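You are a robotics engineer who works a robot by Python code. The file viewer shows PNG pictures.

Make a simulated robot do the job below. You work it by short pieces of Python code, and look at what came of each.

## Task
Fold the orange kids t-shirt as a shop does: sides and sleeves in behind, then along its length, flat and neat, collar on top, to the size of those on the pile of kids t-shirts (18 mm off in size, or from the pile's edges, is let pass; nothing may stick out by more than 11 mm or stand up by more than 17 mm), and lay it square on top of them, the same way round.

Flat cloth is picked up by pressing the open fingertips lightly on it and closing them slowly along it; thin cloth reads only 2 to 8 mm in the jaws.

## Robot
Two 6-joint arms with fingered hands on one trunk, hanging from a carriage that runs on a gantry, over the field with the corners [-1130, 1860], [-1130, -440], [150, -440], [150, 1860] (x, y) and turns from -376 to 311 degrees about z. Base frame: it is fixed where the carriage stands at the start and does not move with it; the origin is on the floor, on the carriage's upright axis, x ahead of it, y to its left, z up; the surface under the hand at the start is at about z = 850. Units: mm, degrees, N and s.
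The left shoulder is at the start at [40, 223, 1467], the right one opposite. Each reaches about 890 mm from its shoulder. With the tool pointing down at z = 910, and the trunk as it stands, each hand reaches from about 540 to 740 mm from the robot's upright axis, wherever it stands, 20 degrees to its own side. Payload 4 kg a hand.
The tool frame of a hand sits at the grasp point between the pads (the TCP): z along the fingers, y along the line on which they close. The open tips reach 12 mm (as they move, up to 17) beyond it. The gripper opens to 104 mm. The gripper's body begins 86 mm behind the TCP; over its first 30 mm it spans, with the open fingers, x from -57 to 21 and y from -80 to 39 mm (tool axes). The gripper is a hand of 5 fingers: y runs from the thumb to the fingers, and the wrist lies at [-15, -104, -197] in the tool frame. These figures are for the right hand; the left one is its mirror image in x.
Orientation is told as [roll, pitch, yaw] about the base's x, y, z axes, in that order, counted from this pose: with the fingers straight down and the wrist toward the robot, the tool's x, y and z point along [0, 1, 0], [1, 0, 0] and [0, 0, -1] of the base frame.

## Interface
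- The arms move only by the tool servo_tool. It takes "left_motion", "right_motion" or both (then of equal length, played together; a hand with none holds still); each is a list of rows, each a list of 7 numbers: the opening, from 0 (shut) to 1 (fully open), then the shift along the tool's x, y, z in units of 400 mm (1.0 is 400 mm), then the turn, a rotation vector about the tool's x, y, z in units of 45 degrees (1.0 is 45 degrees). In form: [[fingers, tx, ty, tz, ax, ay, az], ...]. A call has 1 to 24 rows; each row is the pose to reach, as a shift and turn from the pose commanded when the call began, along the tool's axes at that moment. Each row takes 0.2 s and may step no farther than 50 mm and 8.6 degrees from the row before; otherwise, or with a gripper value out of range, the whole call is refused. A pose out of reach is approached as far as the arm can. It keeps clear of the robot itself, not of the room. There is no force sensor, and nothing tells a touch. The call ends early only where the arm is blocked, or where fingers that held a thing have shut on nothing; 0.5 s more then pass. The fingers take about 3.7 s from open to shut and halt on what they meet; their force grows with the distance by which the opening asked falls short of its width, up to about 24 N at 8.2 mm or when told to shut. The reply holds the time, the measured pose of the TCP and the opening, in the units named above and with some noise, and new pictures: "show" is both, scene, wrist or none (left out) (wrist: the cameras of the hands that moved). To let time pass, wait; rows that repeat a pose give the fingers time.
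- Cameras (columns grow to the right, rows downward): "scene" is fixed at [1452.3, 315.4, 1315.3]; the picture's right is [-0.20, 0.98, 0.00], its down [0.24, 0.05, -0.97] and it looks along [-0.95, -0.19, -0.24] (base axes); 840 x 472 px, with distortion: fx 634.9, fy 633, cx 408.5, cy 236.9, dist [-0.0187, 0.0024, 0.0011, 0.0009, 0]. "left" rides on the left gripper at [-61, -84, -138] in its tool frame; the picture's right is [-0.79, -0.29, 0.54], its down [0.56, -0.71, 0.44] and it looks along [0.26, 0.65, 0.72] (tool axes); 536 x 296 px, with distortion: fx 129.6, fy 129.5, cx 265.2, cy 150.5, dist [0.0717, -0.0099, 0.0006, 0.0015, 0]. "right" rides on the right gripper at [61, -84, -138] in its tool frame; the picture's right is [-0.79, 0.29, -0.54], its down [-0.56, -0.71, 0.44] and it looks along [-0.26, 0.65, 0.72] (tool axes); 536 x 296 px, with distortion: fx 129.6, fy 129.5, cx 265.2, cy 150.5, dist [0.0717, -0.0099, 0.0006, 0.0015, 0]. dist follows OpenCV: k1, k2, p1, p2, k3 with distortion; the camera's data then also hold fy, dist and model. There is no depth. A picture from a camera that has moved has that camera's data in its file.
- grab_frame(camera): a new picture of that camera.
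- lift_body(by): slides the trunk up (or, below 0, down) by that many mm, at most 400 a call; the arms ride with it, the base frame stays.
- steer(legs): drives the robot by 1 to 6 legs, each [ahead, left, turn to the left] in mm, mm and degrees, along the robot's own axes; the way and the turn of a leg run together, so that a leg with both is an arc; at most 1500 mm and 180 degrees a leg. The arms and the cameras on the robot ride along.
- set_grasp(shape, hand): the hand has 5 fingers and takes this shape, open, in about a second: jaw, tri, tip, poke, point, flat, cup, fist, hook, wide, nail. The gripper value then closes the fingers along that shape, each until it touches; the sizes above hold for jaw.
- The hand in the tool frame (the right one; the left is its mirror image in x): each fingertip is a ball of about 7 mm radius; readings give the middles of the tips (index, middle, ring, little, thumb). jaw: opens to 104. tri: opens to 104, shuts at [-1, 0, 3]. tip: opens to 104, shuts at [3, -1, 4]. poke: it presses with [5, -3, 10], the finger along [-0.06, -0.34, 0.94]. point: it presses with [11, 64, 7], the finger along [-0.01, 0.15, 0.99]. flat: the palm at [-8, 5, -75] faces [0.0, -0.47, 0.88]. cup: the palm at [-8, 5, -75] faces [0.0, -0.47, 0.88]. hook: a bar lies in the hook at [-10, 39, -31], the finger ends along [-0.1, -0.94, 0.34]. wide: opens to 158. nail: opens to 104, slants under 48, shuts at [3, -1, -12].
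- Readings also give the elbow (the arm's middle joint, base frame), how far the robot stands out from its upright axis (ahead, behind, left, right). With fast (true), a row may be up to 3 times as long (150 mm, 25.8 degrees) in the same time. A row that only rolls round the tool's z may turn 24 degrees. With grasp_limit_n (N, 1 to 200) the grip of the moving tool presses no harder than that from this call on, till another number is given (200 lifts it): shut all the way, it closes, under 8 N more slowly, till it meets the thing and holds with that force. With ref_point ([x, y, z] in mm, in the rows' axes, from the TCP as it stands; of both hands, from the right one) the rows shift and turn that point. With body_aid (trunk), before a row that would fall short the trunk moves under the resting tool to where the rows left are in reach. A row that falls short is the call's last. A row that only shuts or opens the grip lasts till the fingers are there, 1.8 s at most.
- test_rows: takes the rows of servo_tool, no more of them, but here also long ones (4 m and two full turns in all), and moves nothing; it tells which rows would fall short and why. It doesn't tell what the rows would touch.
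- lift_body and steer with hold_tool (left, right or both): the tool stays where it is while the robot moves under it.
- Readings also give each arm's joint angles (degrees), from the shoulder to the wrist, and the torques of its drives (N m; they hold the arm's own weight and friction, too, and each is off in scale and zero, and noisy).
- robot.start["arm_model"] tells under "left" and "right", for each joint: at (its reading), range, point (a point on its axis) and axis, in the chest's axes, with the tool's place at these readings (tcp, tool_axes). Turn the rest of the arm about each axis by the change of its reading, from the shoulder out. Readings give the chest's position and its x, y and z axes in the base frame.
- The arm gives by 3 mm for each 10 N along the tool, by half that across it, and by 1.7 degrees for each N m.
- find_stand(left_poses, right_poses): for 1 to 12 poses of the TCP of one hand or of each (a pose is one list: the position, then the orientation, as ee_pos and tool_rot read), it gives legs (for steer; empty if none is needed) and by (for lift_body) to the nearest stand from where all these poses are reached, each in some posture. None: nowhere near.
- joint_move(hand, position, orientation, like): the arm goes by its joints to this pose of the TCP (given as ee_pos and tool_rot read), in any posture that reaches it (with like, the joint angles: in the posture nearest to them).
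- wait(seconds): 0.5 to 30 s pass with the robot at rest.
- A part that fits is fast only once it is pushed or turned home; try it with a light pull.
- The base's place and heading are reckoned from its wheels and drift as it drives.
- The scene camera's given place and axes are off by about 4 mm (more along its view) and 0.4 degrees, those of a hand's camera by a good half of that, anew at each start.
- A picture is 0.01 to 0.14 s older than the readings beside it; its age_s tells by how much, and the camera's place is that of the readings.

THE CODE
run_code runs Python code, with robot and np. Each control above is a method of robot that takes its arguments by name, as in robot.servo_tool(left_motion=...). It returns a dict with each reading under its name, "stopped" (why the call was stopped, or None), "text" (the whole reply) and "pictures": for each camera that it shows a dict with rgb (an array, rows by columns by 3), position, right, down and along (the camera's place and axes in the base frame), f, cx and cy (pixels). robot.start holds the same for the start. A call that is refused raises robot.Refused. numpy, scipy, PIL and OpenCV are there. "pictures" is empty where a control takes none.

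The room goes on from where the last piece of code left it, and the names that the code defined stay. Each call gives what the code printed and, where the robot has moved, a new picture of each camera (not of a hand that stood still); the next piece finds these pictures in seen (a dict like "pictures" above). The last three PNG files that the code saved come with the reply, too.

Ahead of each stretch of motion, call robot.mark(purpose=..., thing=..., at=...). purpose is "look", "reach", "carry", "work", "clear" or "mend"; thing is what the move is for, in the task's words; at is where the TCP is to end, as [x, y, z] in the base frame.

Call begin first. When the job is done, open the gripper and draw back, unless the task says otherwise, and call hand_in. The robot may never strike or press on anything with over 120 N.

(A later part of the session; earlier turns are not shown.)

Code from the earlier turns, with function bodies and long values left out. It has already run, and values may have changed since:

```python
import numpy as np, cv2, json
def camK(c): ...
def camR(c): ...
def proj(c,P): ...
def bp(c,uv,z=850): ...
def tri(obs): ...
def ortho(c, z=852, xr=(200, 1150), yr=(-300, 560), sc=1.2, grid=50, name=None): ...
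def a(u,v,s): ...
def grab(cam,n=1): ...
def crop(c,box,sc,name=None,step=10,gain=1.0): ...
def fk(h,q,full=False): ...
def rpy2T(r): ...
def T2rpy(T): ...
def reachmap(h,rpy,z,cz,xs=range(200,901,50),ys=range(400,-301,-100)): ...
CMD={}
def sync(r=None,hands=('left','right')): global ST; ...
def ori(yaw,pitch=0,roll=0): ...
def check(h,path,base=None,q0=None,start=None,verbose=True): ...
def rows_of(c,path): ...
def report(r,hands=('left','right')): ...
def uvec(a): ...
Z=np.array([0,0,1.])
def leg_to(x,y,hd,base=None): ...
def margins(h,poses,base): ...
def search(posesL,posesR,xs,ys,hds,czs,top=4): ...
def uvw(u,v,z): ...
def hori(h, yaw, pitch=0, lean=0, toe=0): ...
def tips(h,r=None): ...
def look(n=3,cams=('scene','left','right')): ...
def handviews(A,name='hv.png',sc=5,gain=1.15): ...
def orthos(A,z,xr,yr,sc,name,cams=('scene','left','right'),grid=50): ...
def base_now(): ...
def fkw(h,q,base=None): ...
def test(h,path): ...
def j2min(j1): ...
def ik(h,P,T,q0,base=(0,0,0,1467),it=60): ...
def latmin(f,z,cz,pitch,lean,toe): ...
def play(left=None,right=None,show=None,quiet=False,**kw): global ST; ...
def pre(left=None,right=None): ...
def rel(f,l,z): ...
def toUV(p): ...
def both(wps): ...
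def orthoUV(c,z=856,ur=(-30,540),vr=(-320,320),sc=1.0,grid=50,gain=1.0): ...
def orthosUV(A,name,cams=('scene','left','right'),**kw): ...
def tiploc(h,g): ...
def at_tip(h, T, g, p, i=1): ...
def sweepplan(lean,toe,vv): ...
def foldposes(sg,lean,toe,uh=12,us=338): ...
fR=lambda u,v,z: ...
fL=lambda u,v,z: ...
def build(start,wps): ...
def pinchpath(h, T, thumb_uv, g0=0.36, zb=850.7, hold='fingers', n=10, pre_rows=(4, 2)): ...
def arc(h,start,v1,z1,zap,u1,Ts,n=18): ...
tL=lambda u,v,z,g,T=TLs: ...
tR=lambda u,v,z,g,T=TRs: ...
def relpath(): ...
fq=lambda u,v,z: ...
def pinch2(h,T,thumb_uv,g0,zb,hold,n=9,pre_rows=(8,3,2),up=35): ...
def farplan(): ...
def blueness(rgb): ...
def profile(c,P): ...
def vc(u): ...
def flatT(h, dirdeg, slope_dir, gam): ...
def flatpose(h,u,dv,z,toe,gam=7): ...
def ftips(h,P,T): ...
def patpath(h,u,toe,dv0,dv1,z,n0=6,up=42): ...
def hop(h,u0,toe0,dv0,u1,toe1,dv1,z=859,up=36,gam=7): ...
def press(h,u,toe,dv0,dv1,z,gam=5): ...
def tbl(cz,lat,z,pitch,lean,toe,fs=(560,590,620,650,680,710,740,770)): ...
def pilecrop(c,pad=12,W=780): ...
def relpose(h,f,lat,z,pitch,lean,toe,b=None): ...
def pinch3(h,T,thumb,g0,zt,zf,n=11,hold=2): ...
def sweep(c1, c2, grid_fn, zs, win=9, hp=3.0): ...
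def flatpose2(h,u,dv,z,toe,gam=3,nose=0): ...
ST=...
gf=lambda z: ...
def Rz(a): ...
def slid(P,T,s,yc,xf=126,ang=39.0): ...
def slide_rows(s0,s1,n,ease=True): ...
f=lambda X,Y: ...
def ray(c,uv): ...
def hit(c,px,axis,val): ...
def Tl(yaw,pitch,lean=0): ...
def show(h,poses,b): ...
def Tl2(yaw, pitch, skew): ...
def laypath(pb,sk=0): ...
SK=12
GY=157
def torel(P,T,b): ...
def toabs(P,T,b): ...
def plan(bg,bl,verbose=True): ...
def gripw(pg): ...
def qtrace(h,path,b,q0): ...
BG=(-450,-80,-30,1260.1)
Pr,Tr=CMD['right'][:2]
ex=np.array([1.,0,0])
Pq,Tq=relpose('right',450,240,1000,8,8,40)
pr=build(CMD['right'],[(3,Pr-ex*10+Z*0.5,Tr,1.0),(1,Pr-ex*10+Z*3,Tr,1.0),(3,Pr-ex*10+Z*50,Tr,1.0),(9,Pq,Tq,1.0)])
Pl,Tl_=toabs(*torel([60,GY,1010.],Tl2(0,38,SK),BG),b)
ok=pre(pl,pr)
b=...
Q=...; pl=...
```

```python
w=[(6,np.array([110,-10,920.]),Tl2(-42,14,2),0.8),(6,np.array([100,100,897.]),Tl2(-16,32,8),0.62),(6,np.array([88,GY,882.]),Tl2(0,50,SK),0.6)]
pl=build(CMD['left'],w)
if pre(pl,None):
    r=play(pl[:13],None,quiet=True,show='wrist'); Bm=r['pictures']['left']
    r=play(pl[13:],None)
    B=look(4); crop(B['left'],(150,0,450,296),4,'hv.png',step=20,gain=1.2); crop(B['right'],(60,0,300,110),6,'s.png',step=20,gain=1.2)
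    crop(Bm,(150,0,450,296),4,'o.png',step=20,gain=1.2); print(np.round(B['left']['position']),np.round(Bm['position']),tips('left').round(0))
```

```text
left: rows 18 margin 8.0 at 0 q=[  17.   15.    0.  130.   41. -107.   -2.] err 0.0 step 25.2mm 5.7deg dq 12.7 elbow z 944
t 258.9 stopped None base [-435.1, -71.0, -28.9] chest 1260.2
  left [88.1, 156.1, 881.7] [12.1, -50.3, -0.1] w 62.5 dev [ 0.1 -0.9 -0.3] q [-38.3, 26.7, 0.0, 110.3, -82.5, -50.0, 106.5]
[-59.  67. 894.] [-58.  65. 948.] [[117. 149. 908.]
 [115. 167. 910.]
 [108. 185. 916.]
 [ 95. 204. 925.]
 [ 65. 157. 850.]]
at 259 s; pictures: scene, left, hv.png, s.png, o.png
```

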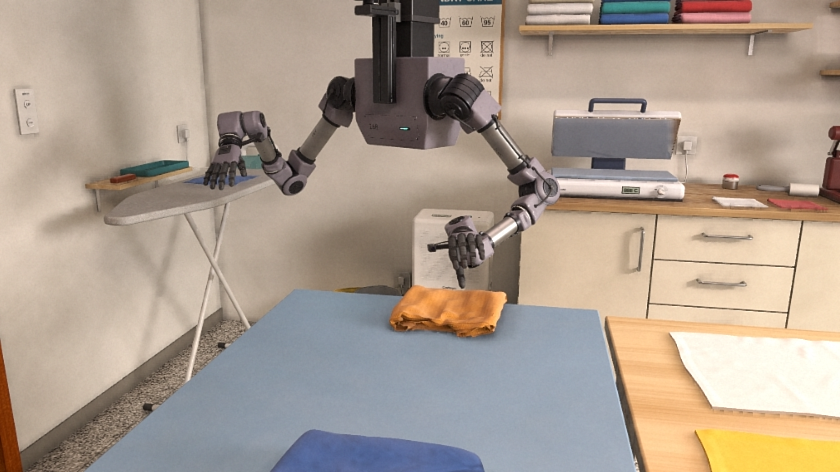

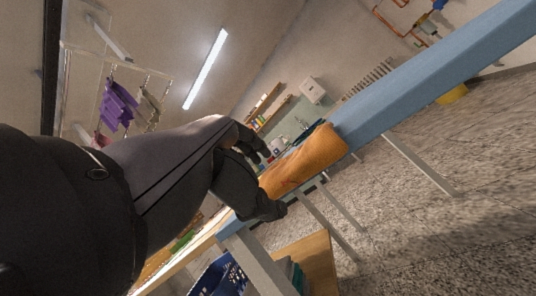

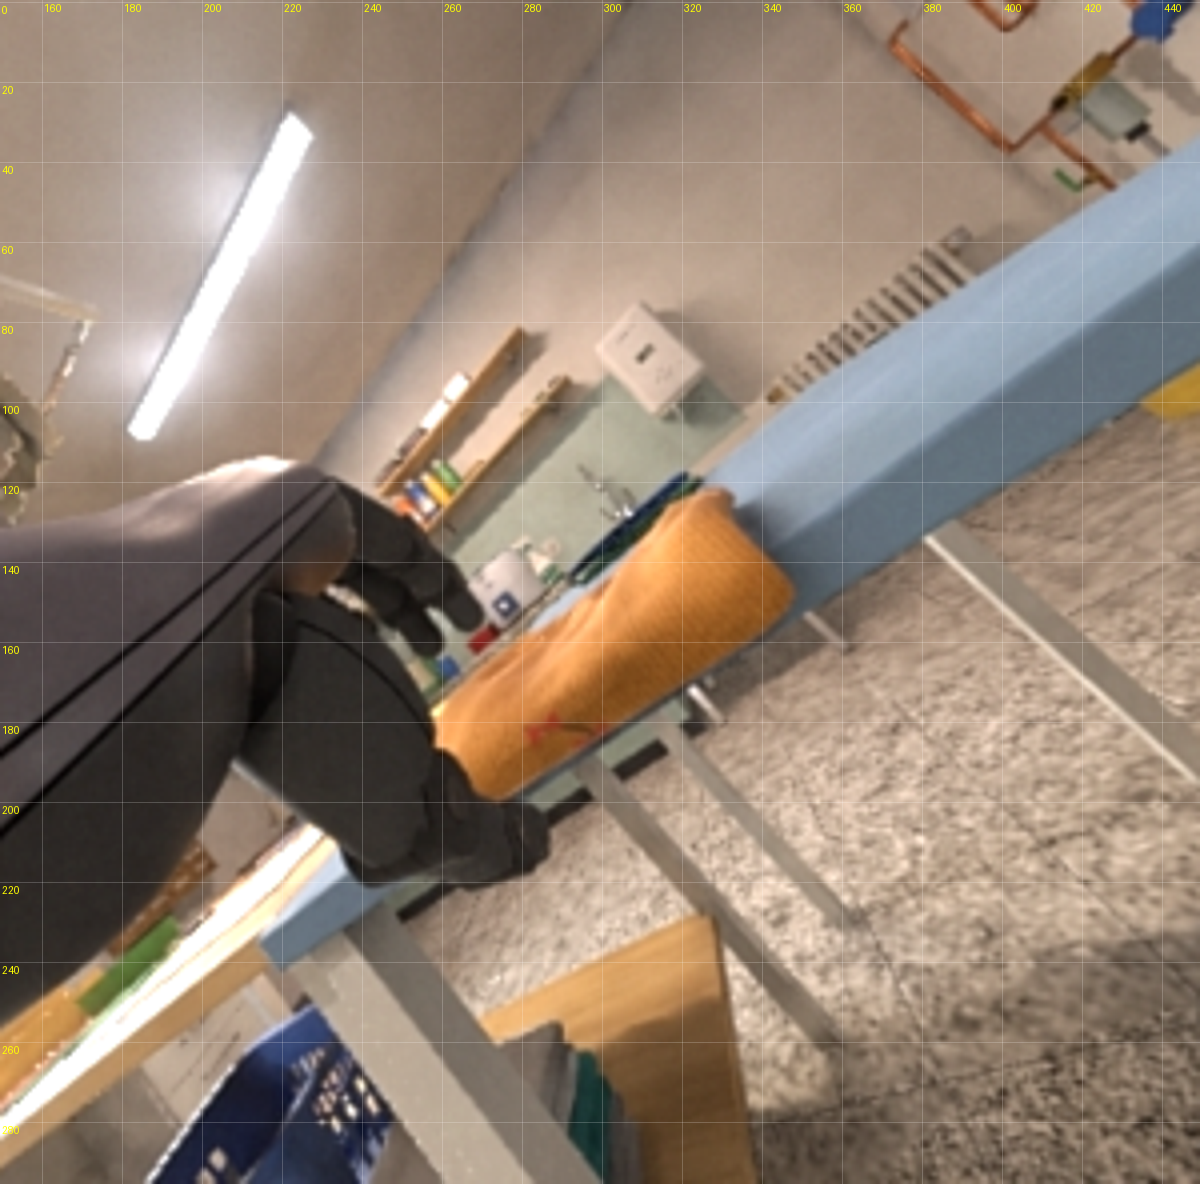

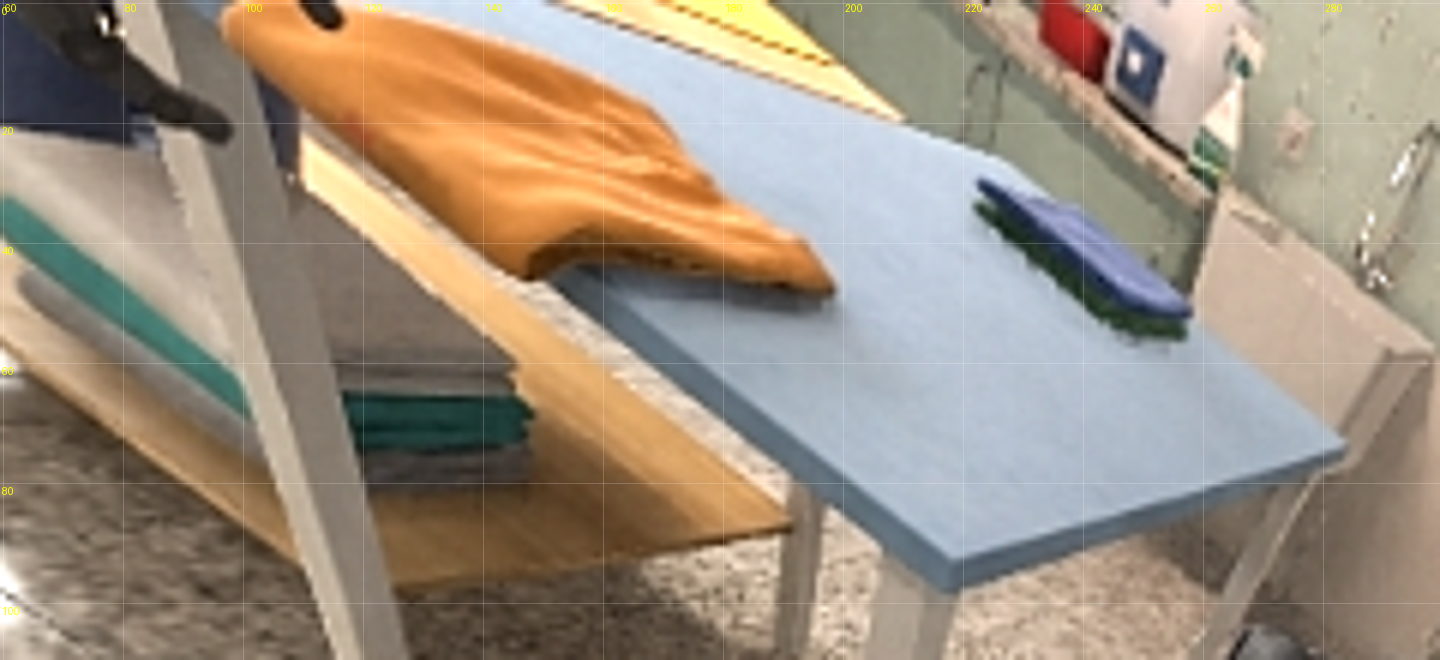

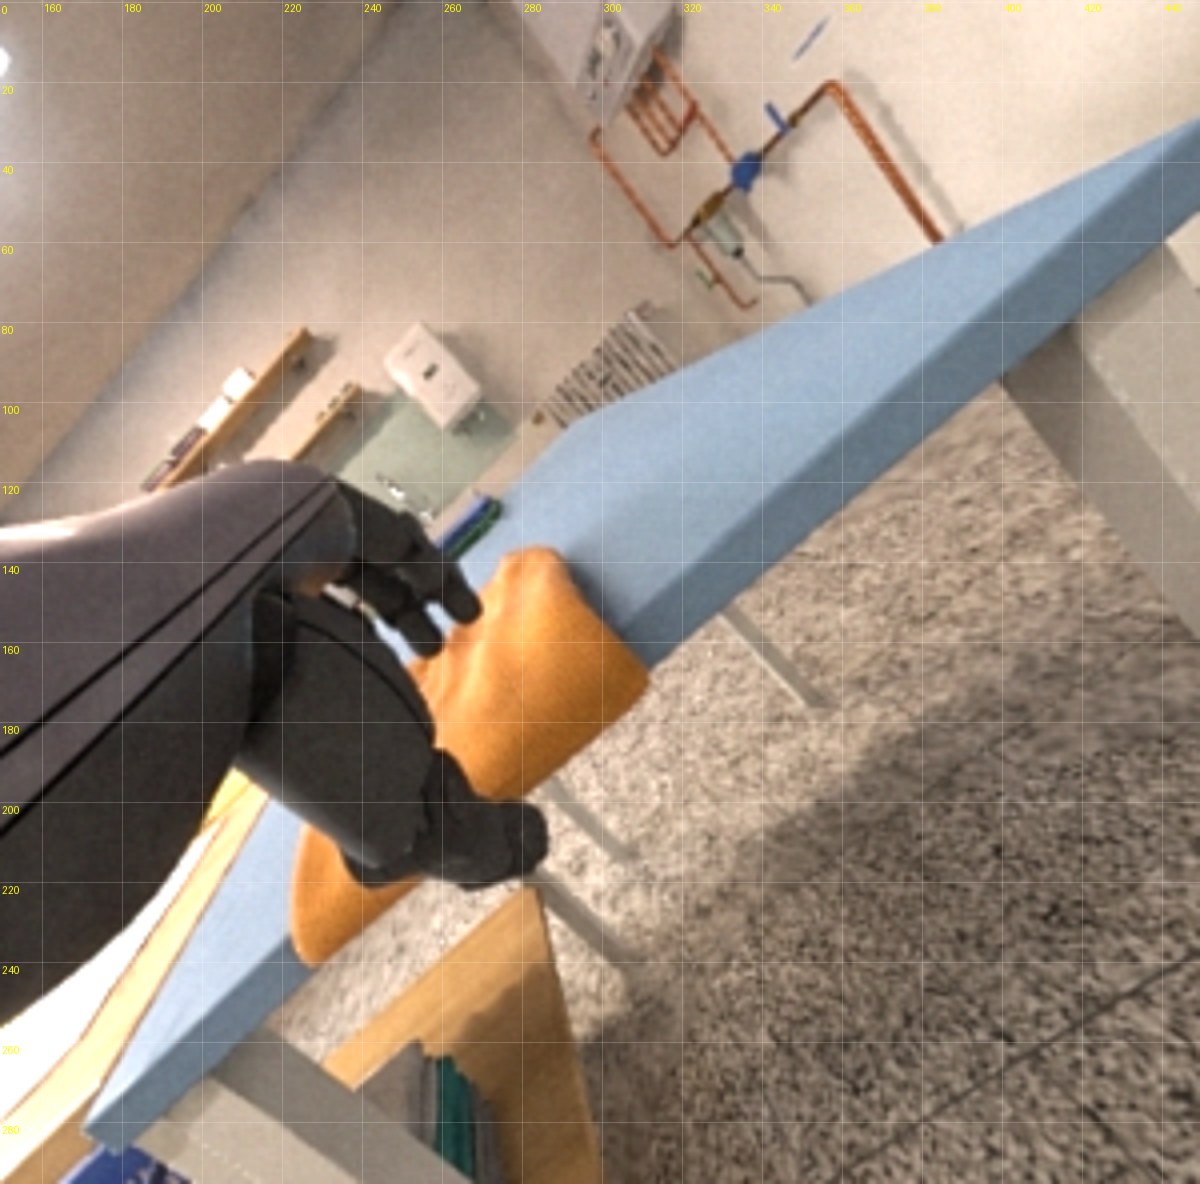

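```python
L_,R_=B['left'],B['right']
print('right corner',tri([(L_,(347.5,147)),(Bm,(311,169)),(R_,(146.5,45))]))
print('logo',tri([(L_,(285.5,182)),(R_,(118,21.5))]))
print('left corner',tri([(Bm,(226,238)),(R_,(98,6))]))
print('table far-left corner',tri([(L_,(215,235)),(Bm,(170,282))]), bp(Bm,(170,282)))
for c,px in ((Bm,(306,158)),(Bm,(222,234)),(Bm,(400,68)),(R_,(152,46)),(R_,(218,92))): print('edge',bp(c,px).round(1))
for px in ((276,199),(300,186),(325,168)): print('low sil at x=135',hit(L_,px,0,135).round(1))
for px in ((262,183),(280,170),(300,150)): print('top sil at x=175',hit(L_,px,0,175).round(1))
S_=B['scene']
for px in ((340+440/6,240+275/6),(340+1000/6,240+350/6)): print('scene corners',hit(S_,px,0,160).round(1))
print('scene check thumb',proj(S_,tips('left')[4]).round(1)); crop(S_,(420,220,520,300),10,'s.png',step=10,gain=1.2)
```

```text
right corner (array([130.53200882,  63.9159764 , 845.95603854]), [2.8974807393900983, 1.7507428864020123, 4.6022384541666534])
logo (array([124.17401958, 158.83839477, 857.58053548]), [3.171493077220344, 3.171493077220442])
left corner (array([131.03811943, 246.3168361 , 855.15084235]), [0.6729724814861686, 0.6729724814859319])
table far-left corner (array([181.19422113, 456.43166021, 844.96708453]), [0.34574670506629274, 0.3457467050662631]) [169.32361241 437.60849784 850.        ]
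edge [158.6  56.  850. ]
edge [163.7 276.3 850. ]
edge [ 180.3 -143.4  850. ]
edge [148.   62.7 850. ]
edge [ 175.8 -198.2  850. ]
low sil at x=135 [135.  198.1 839.2]
low sil at x=135 [135.  148.7 834.3]
low sil at x=135 [135.  101.9 835.6]
top sil at x=175 [175.  225.5 871.1]
top sil at x=175 [175.  174.3 868.2]
top sil at x=175 [175.  118.9 873.2]
scene corners [160.   66.4 874.9]
scene corners [160.  268.3 860.2]
scene check thumb [459.8 285.6]
at 259 s; pictures: s.png
```

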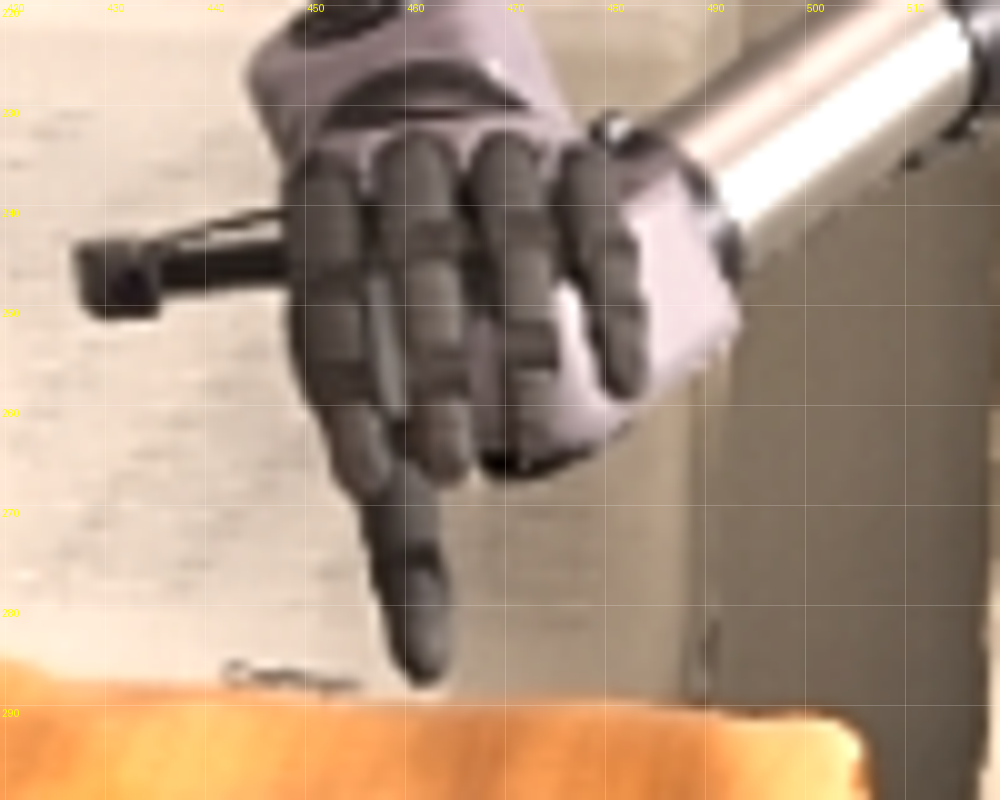

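```python
GY=159; Tg=Tl2(0,66,SK); Pg=np.array([148,GY,854.])
pl=build(CMD['left'],[(4,np.array([105,GY,856.]),Tl2(0,64,SK),0.6),(4,Pg,Tg,0.6)])
if pre(pl,None):
    r=play(pl,None); print(tips('left').round(0))
    B=look(3); crop(B['left'],(190,90,370,240),5,'hv.png',step=0,gain=1.4); crop(B['right'],(50,0,210,60),9,'s.png',step=0,gain=1.2)
```

```text
left: rows 8 margin 28.7 at 0 q=[-37.  27.   0. 107. -89. -51. 113.] err 0.0 step 13.1mm 3.5deg dq 7.0 elbow z 968
t 260.9 stopped None base [-435.1, -71.0, -28.9] chest 1260.1
  left [147.6, 158.5, 853.7] [12.4, -65.7, -0.2] w 62.5 dev [-0.4 -0.5 -0.3] q [-25.2, 26.1, 0.0, 86.9, -107.0, -54.7, 133.8]
[[168. 151. 886.]
 [166. 169. 888.]
 [158. 187. 892.]
 [142. 206. 898.]
 [134. 159. 817.]]
at 261 s; pictures: scene, left, hv.png, s.png
```

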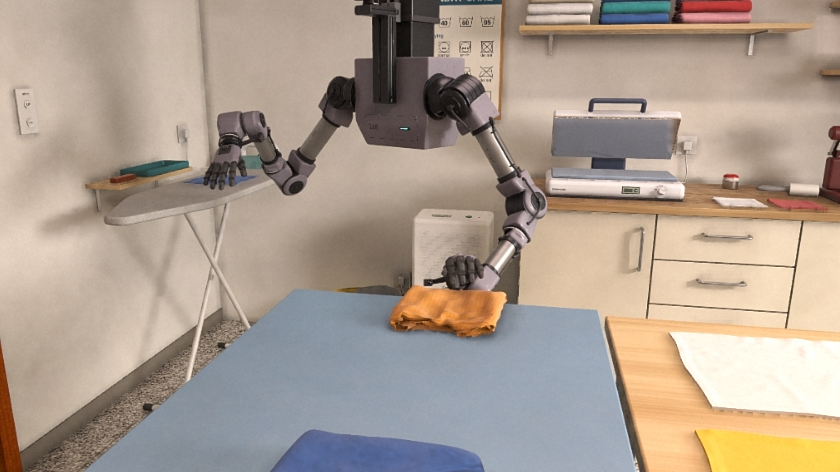

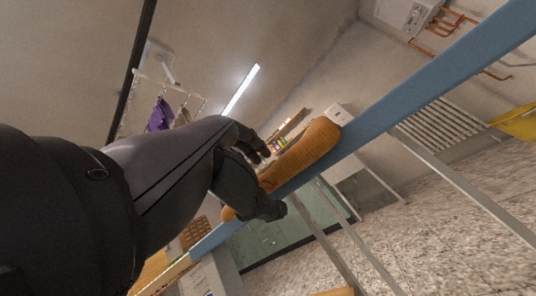

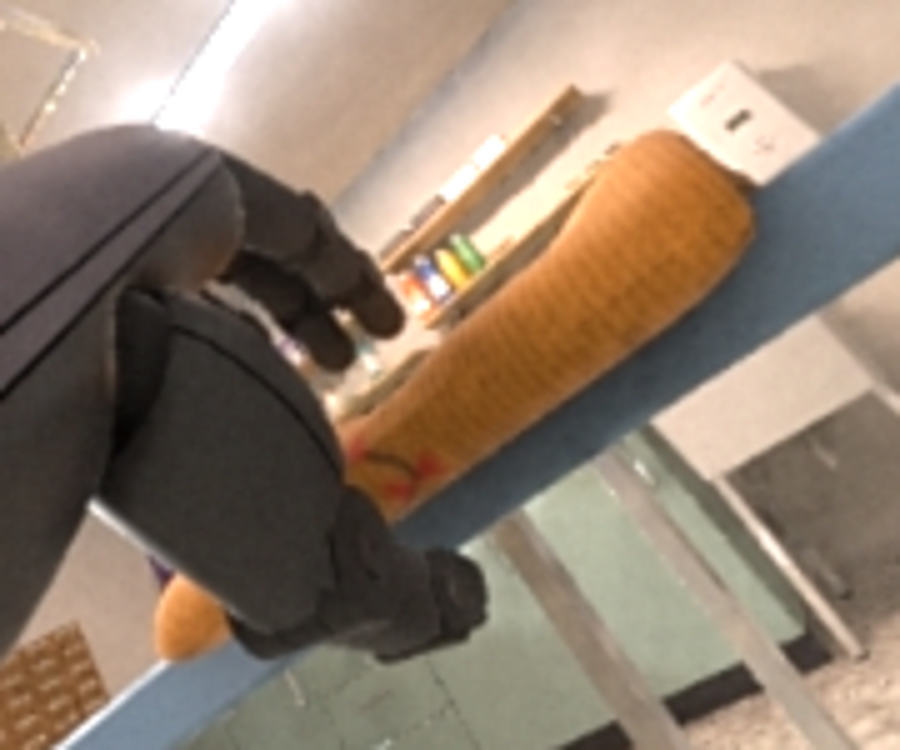

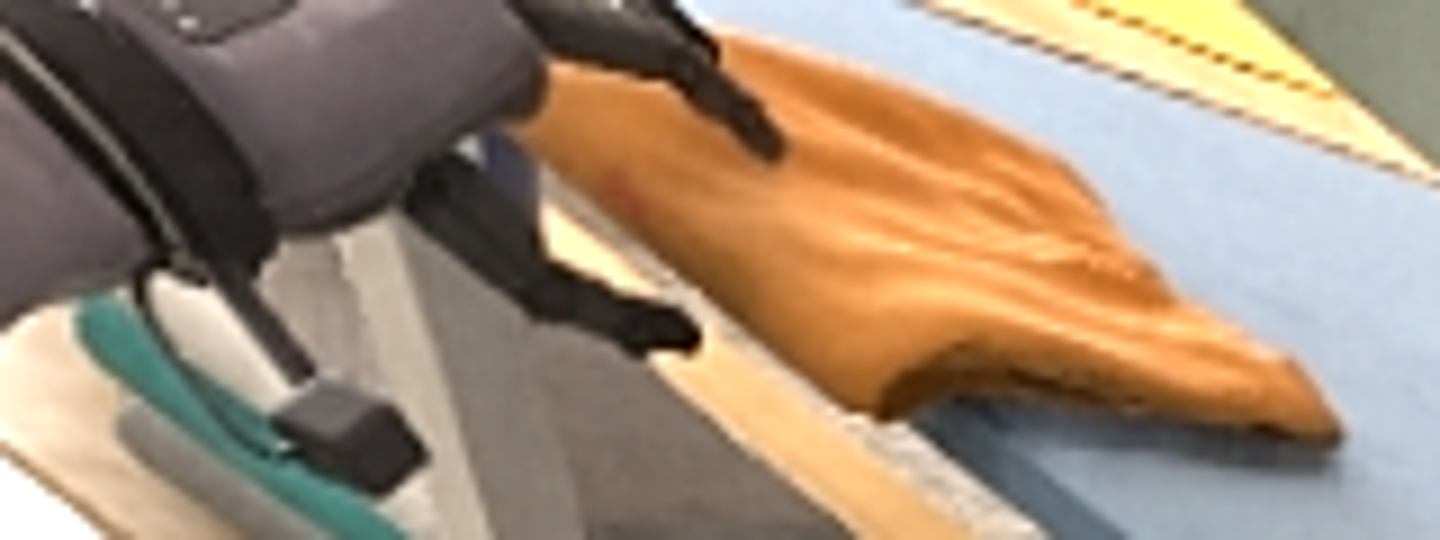

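```python
Tg=Tl2(0,78,SK); Pg=np.array([148,GY,856.])
pl=build(CMD['left'],[(5,np.array([148,GY,855.]),Tg,0.36),(8,Pg,Tg,0.0),(2,Pg,Tg,0.0)])
if pre(pl,None):
    r=play(pl,None,grasp_limit_n=14); print(tips('left').round(0))
    B=look(3); crop(B['left'],(190,90,370,240),5,'hv.png',step=0,gain=1.4); crop(B['right'],(50,0,210,60),9,'s.png',step=0,gain=1.2); crop(B['scene'],(370,240,540,350),8,'o.png',step=0,gain=1.1)
```

```text
left: rows 15 margin 24.5 at 4 q=[ -20.   24.    0.   76. -120.  -66.  147.] err 0.0 step 0.2mm 2.4deg dq 2.8 elbow z 956
t 265.3 stopped None base [-435.1, -71.0, -28.9] chest 1260.1
  left [147.7, 158.4, 855.9] [11.1, -78.0, 1.0] w 9.2 dev [-0.3 -0.6 -0.1] q [-20.4, 24.2, 0.0, 76.4, -120.1, -65.9, 147.2]
[[154. 153. 865.]
 [150. 168. 867.]
 [145. 184. 865.]
 [129. 200. 868.]
 [148. 159. 852.]]
at 265 s; pictures: scene, left, hv.png, s.png, o.png
```

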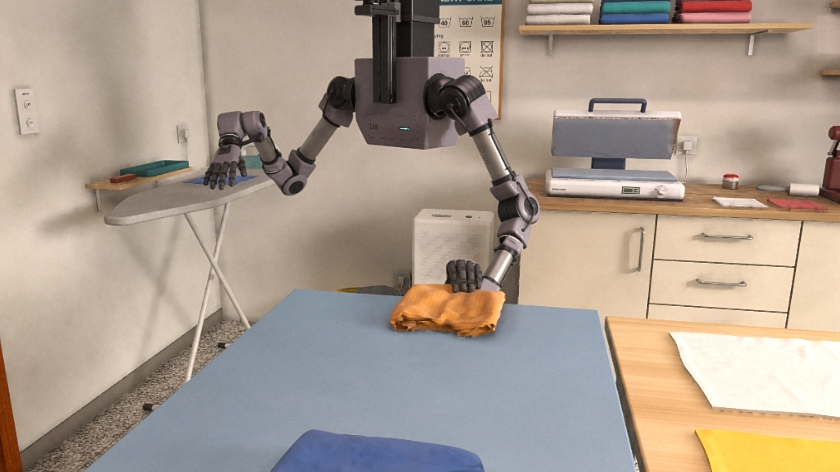

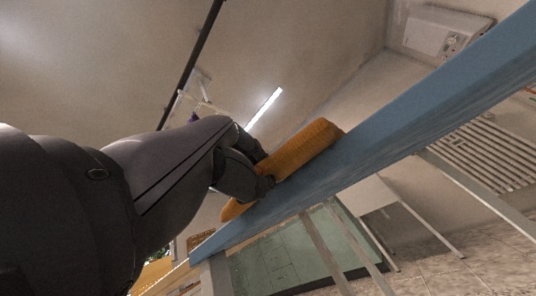

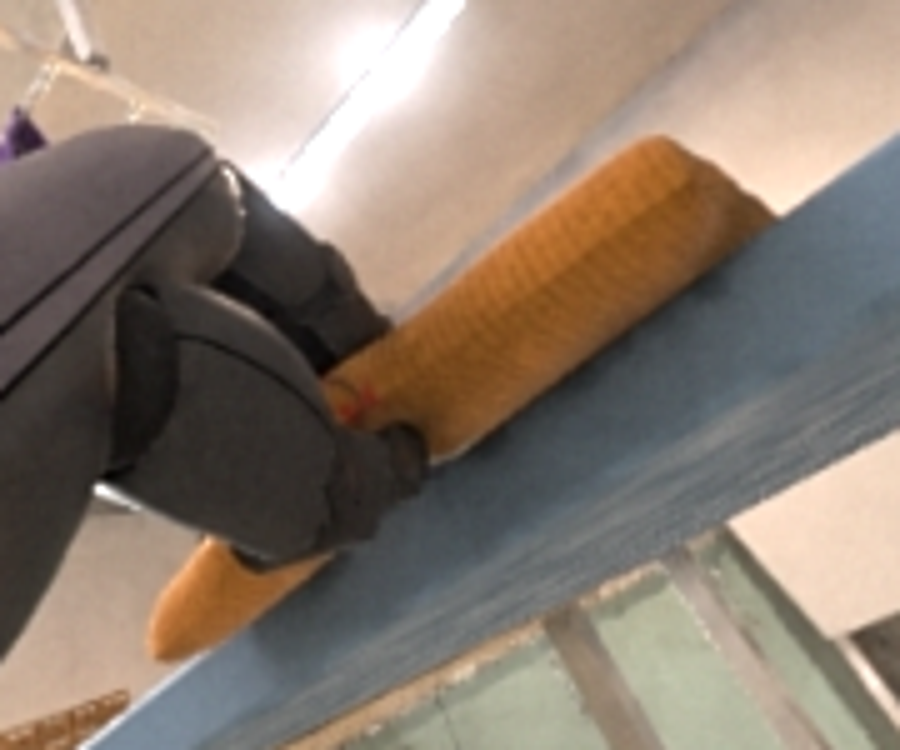

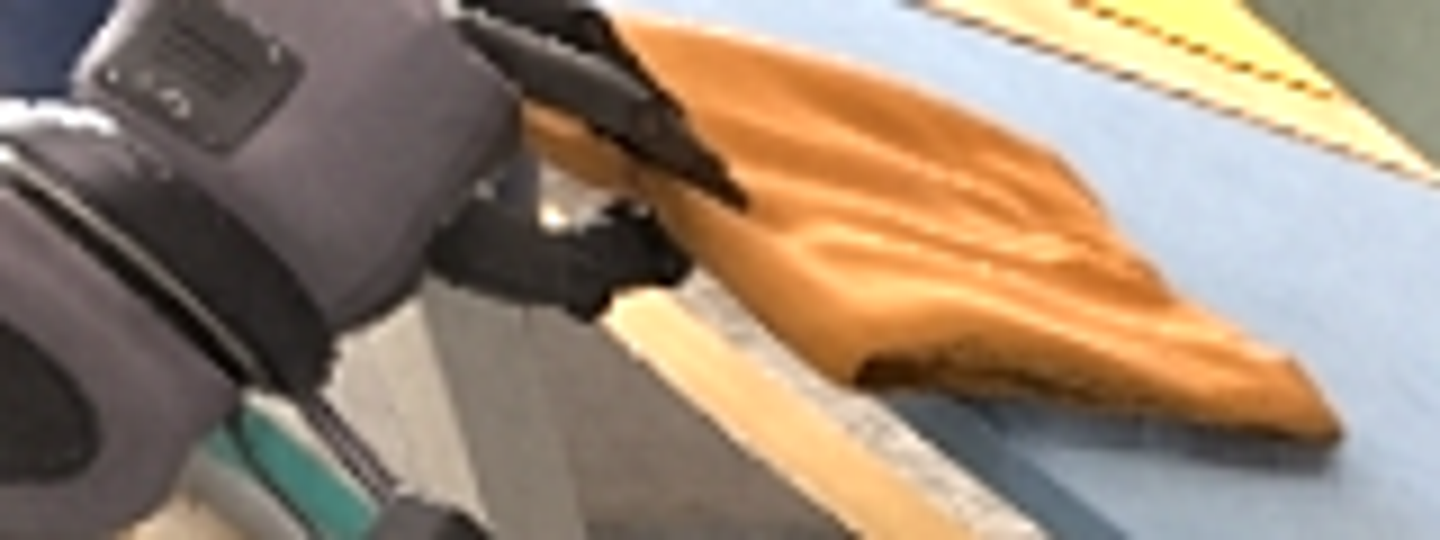

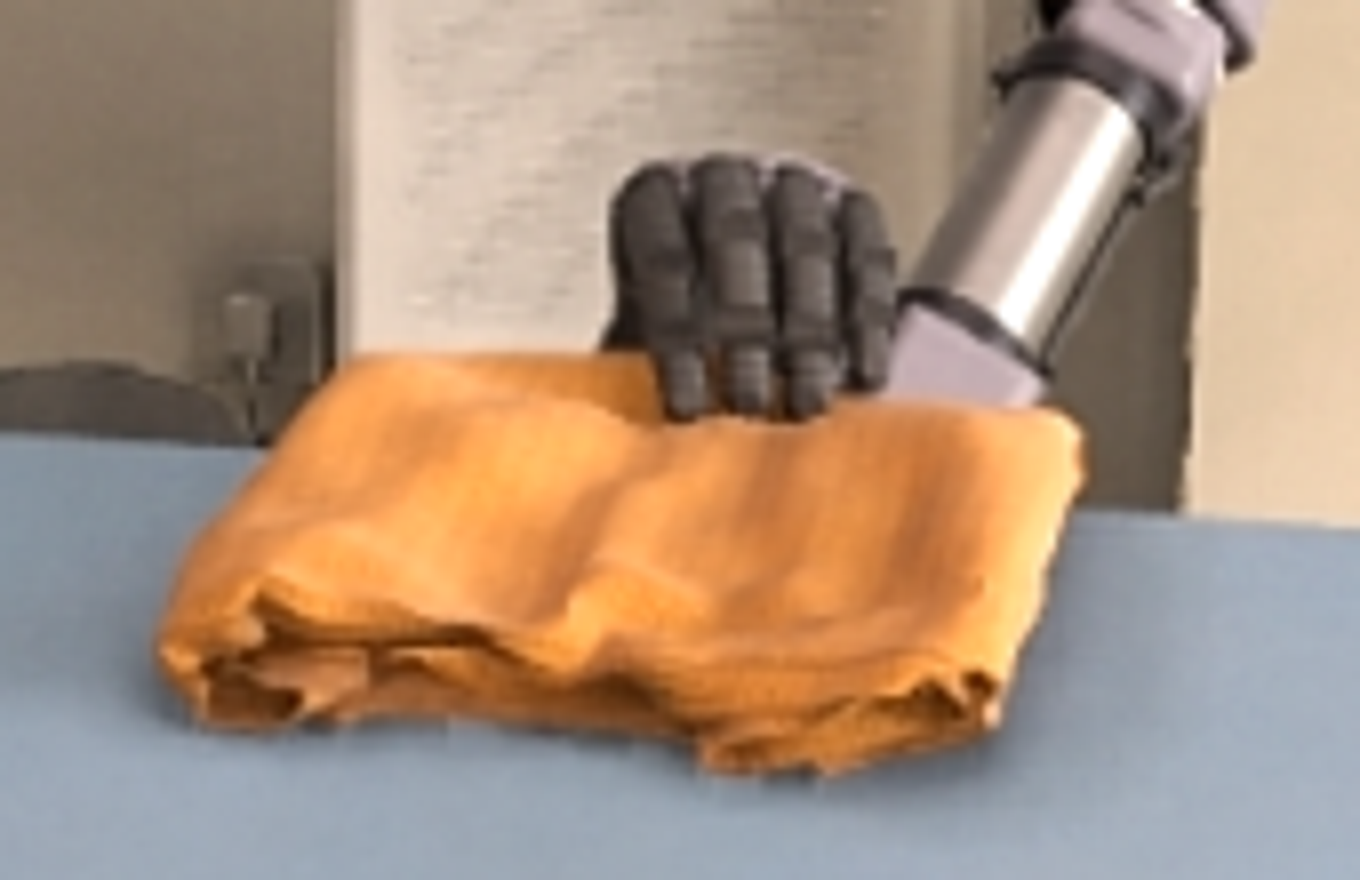

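```python
robot.mark(purpose="carry",thing="folded orange kids t-shirt, onto the pile",at=[873.,72.,922.])
pl=build(CMD['left'],[(5,np.array([160,GY,910.]),Tl2(0,55,SK),0),(6,np.array([212,GY,975.]),Tl2(0,28,SK),0),(6,np.array([292,GY,1040.]),Tl2(0,3,SK),0)])
if pre(pl,None):
    r=play(pl,None)
    if not r['stopped']:
        r=robot.lift_body(by=120); sync(r); report(r)
    B=look(4); crop(B['scene'],(380,130,560,340),5,'s.png',step=0,gain=1.1); crop(B['left'],(150,80,450,296),4,'hv.png',step=0,gain=1.2); crop(B['right'],(60,0,300,130),6,'o.png',step=0,gain=1.2)
```

```text
left: rows 17 margin 17.9 at 16 q=[ 27.  40.   0. 103.  13. -97.  22.] err 0.0 step 20.6mm 4.6deg dq 11.3 elbow z 963
t 269.3 stopped None base [-435.2, -70.9, -28.9] chest 1260.1
  left [291.4, 158.8, 1040.0] [12.2, -2.9, 0.0] w 7.0 dev [-0.6 -0.2  0. ] q [27.0, 39.6, 0.0, 102.6, 12.4, -97.3, 22.2]
t 271.4 stopped None base [-435.1, -71.0, -28.9] chest 1379.8
  left [291.5, 158.4, 1159.3] [12.2, -2.9, 0.0] w 7.0 dev [0. 0. 0.] q [27.0, 39.5, 0.0, 102.6, 12.3, -97.3, 22.2]
  right [-156.7, -499.3, 1119.9] [8.0, -8.0, 11.1] w 0.0 dev [0. 0. 0.] q [11.2, 33.6, 0.0, 132.9, 61.5, -90.0, -1.1]
at 273 s; pictures: scene, right, left, s.png, hv.png, o.png
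```

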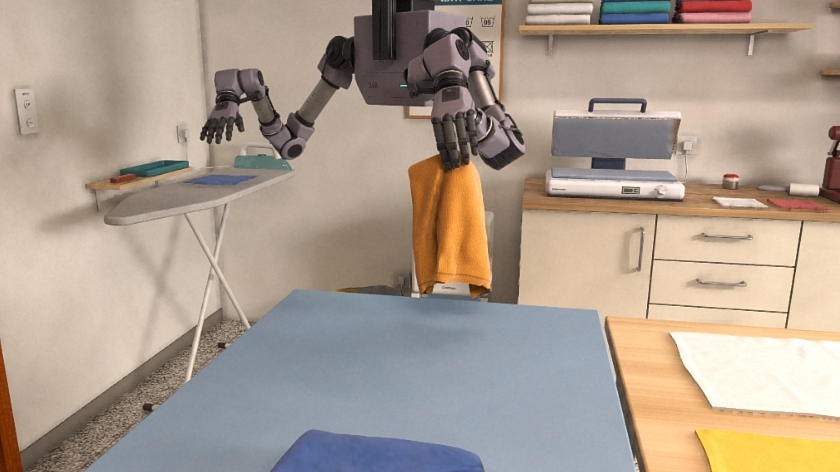

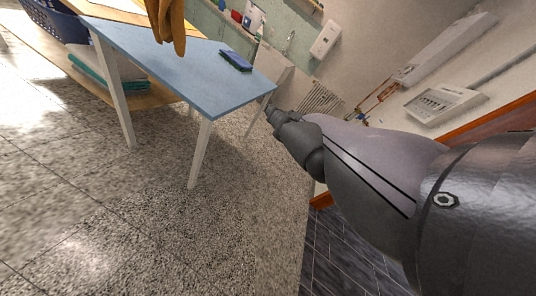

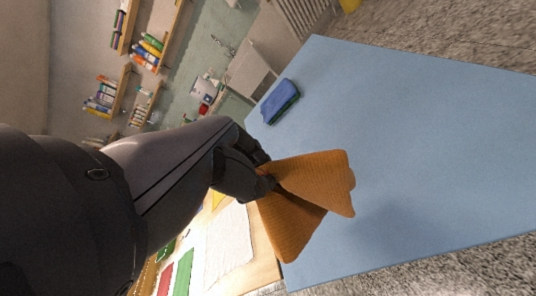

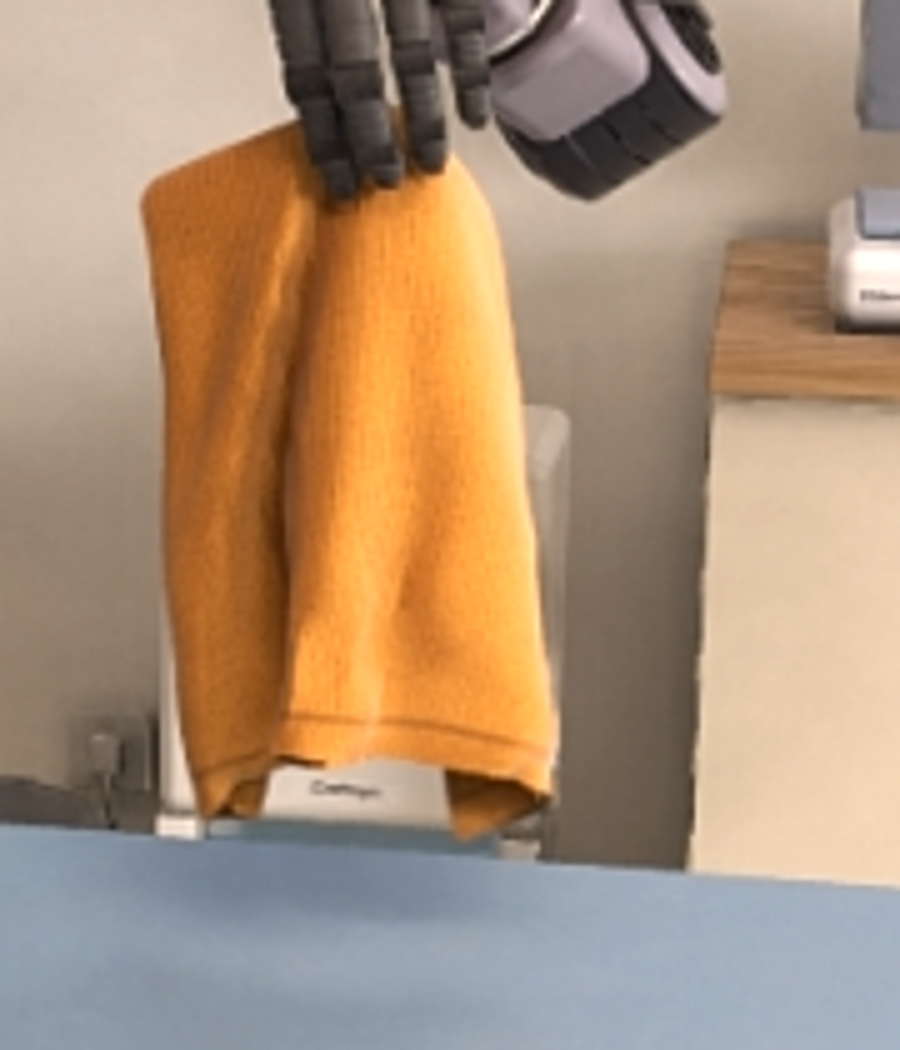

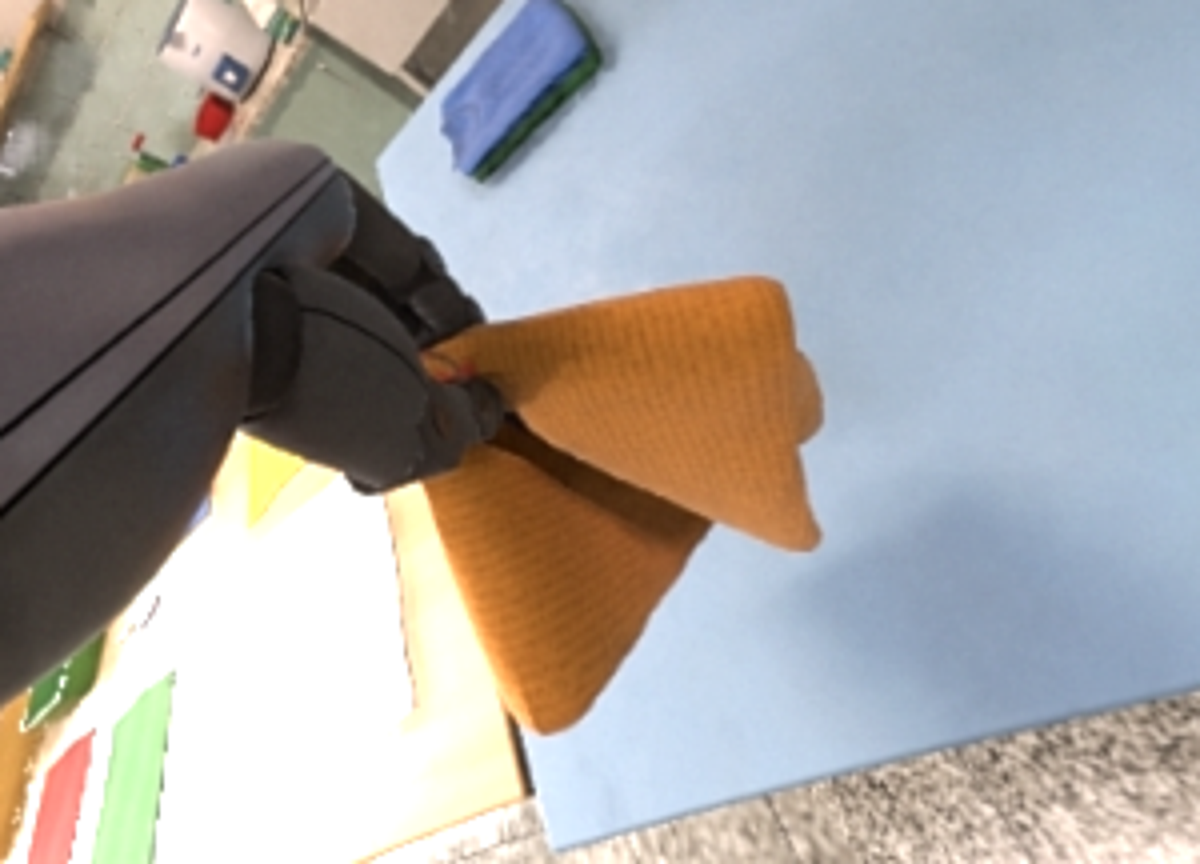

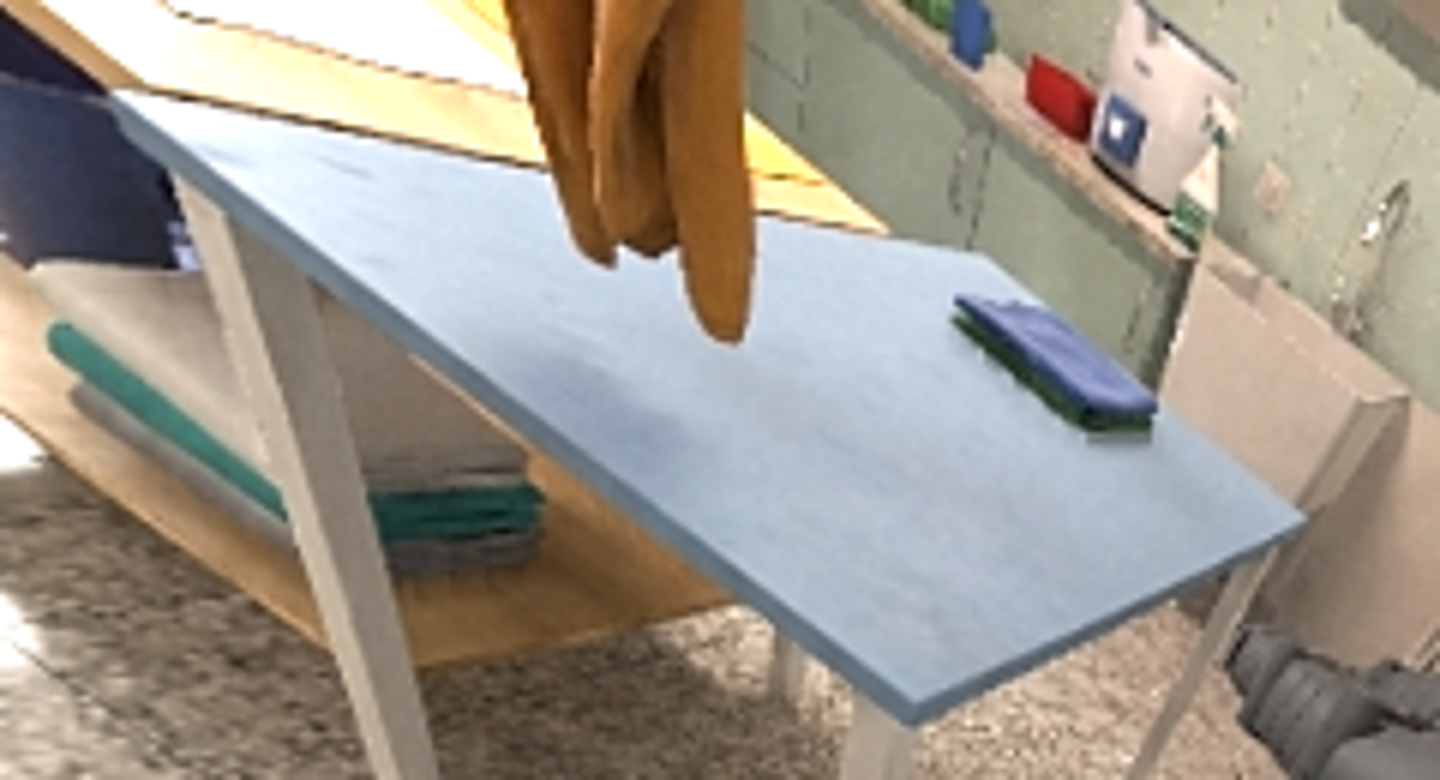

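```python
S_=B['scene']
for nm,px in (('bottom L',(380+210/5,130+820/5)),('bottom R',(380+470/5,130+838/5)),('hem mid',(380+350/5,130+762/5)),('corner',(380+143/5,130+195/5))): print(nm,hit(S_,px,0,295).round(0))
YW=-91.8
def xl(y): return 872.3+(y-42)*np.tan(np.radians(1.8))
def layw(x0=0,y0=0):
    return [(4,np.array([xl(345)+x0,345+y0,1050.]),Tl2(YW,-6,SK),0),(5,np.array([xl(280)+x0,280+y0,1012.]),Tl2(YW,-16,SK),0),(5,np.array([xl(200)+x0,200+y0,995.]),Tl2(YW,-24,SK),0),(5,np.array([xl(130)+x0,130+y0,968.]),Tl2(YW,-32,SK),0),(5,np.array([xl(78)+x0,78+y0,926.]),Tl2(YW,-36,SK),0),(3,np.array([xl(30)+x0,25+y0,930.]),Tl2(YW,-36,SK),0)]
for bl in ((146,20,-30,1380),(146,60,-30,1380),(146,100,-30,1380),(135,60,-30,1380),(146,60,-38,1380),(146,100,-38,1380)):
    S0=toabs(*torel(*CMD['left'][:2],base_now()),bl)+(0,)
    p=build(S0,[(12,np.array([xl(390),390,1120.]),Tl2(YW,0,SK),0)]+layw()); print(bl,S0[0].round(0),end=' '); check('left',p,base=bl,start=S0)
```

```text
bottom L [295. 110. 905.]
bottom R [295. 211. 905.]
hem mid [295. 164. 933.]
corner [ 295.   83. 1150.]
(146, 20, -30, 1380) [ 877.  235. 1160.] left: rows 39 margin 16.1 at 11 q=[ 42.  62.   0.  51.  83. -99. -93.] err 22.8 step 26.0mm 7.6deg dq 23.2 elbow z 1139
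(146, 60, -30, 1380) [ 877.  275. 1160.] left: rows 39 margin 18.7 at 26 q=[ 36.  23.   0.  72.  27. -96. -74.] err 3.9 step 26.0mm 7.6deg dq 18.2 elbow z 1142
(146, 100, -30, 1380) [ 877.  315. 1160.] left: rows 39 margin 7.7 at 38 q=[ 65.  -2.   0.  10.  -5. -65. -65.] err 1.4 step 26.0mm 7.6deg dq 13.6 elbow z 1145
(135, 60, -30, 1380) [ 866.  275. 1160.] left: rows 39 margin 17.2 at 11 q=[ 42.  59.   0.  56.  81. -98. -88.] err 0.0 step 26.0mm 7.6deg dq 15.9 elbow z 1151
(146, 60, -38, 1380) [ 900.  171. 1160.] left: rows 39 margin 17.9 at 11 q=[ -19.   98.    0.   59.  146.  -68. -102.] err 98.1 step 26.0mm 6.9deg dq 41.7 elbow z 1126
(146, 100, -38, 1380) [ 900.  211. 1160.] left: rows 39 margin 18.6 at 28 q=[ 32.  25.   0.  76.  25. -96. -66.] err 84.6 step 26.0mm 6.9deg dq 24.7 elbow z 1130
at 273 s; pictures: none, as the robot has not moved
```

```python
b=base_now()
for bl in ((146,55,-27,1420),(146,70,-30,1420),(136,70,-30,1420),(146,40,-25,1420)):
    S0=toabs(*torel(*CMD['left'][:2],b),bl)+(0,)
    p=build(S0,[(14,np.array([xl(385),385,1125.]),Tl2(YW,0,SK),0)]+layw()); print(bl,S0[0].round(0),end=' '); check('left',p,base=bl,start=S0)
r=robot.lift_body(by=40); sync(r)
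r=robot.steer(legs=[leg_to(146,58,-28)]); sync(r); report(r); print(base_now())
B=look(4); crop(B['scene'],(250,120,620,472),3,'s.png',step=0,gain=1.1); crop(B['left'],(150,60,480,296),4,'hv.png',step=0,gain=1.2)
```

```text
(146, 55, -27, 1420) [ 864.  308. 1200.] left: rows 41 margin 10.5 at 38 q=[ 59.   1.   0.  12.  -2. -62. -72.] err 9.7 step 25.8mm 6.7deg dq 11.9 elbow z 1184
(146, 70, -30, 1420) [ 877.  285. 1200.] left: rows 41 margin 2.6 at 40 q=[ 63.  -0.   0.   5.  -4. -59. -67.] err 4.7 step 25.8mm 6.5deg dq 15.4 elbow z 1177
(136, 70, -30, 1420) [ 867.  285. 1200.] left: rows 41 margin 4.0 at 39 q=[ 63.   1.   0.   6.  -3. -59. -69.] err 17.5 step 25.8mm 6.5deg dq 12.6 elbow z 1185
(146, 40, -25, 1420) [ 855.  318. 1200.] left: rows 41 margin 0.0 at 39 q=[ 65.  -2.   0.   2.  -4. -57. -71.] err 14.3 step 25.8mm 6.8deg dq 11.4 elbow z 1189
t 277.6 stopped None base [138.5, 66.6, -27.4] chest 1419.9
  left [859.5, 323.4, 1199.8] [12.2, -3.0, 1.8] w 7.0 dev [0. 0. 0.] q [26.9, 39.6, 0.0, 102.7, 12.3, -97.3, 22.3]
  right [432.4, -348.4, 1160.5] [8.0, -8.0, 12.9] w 0.0 dev [0. 0. 0.] q [11.3, 33.6, 0.0, 132.9, 61.5, -90.1, -1.1]
(140.8, 70.4, -27.051899840244566, 1419.9)
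at 280 s; pictures: scene, right, left, s.png, hv.png
```

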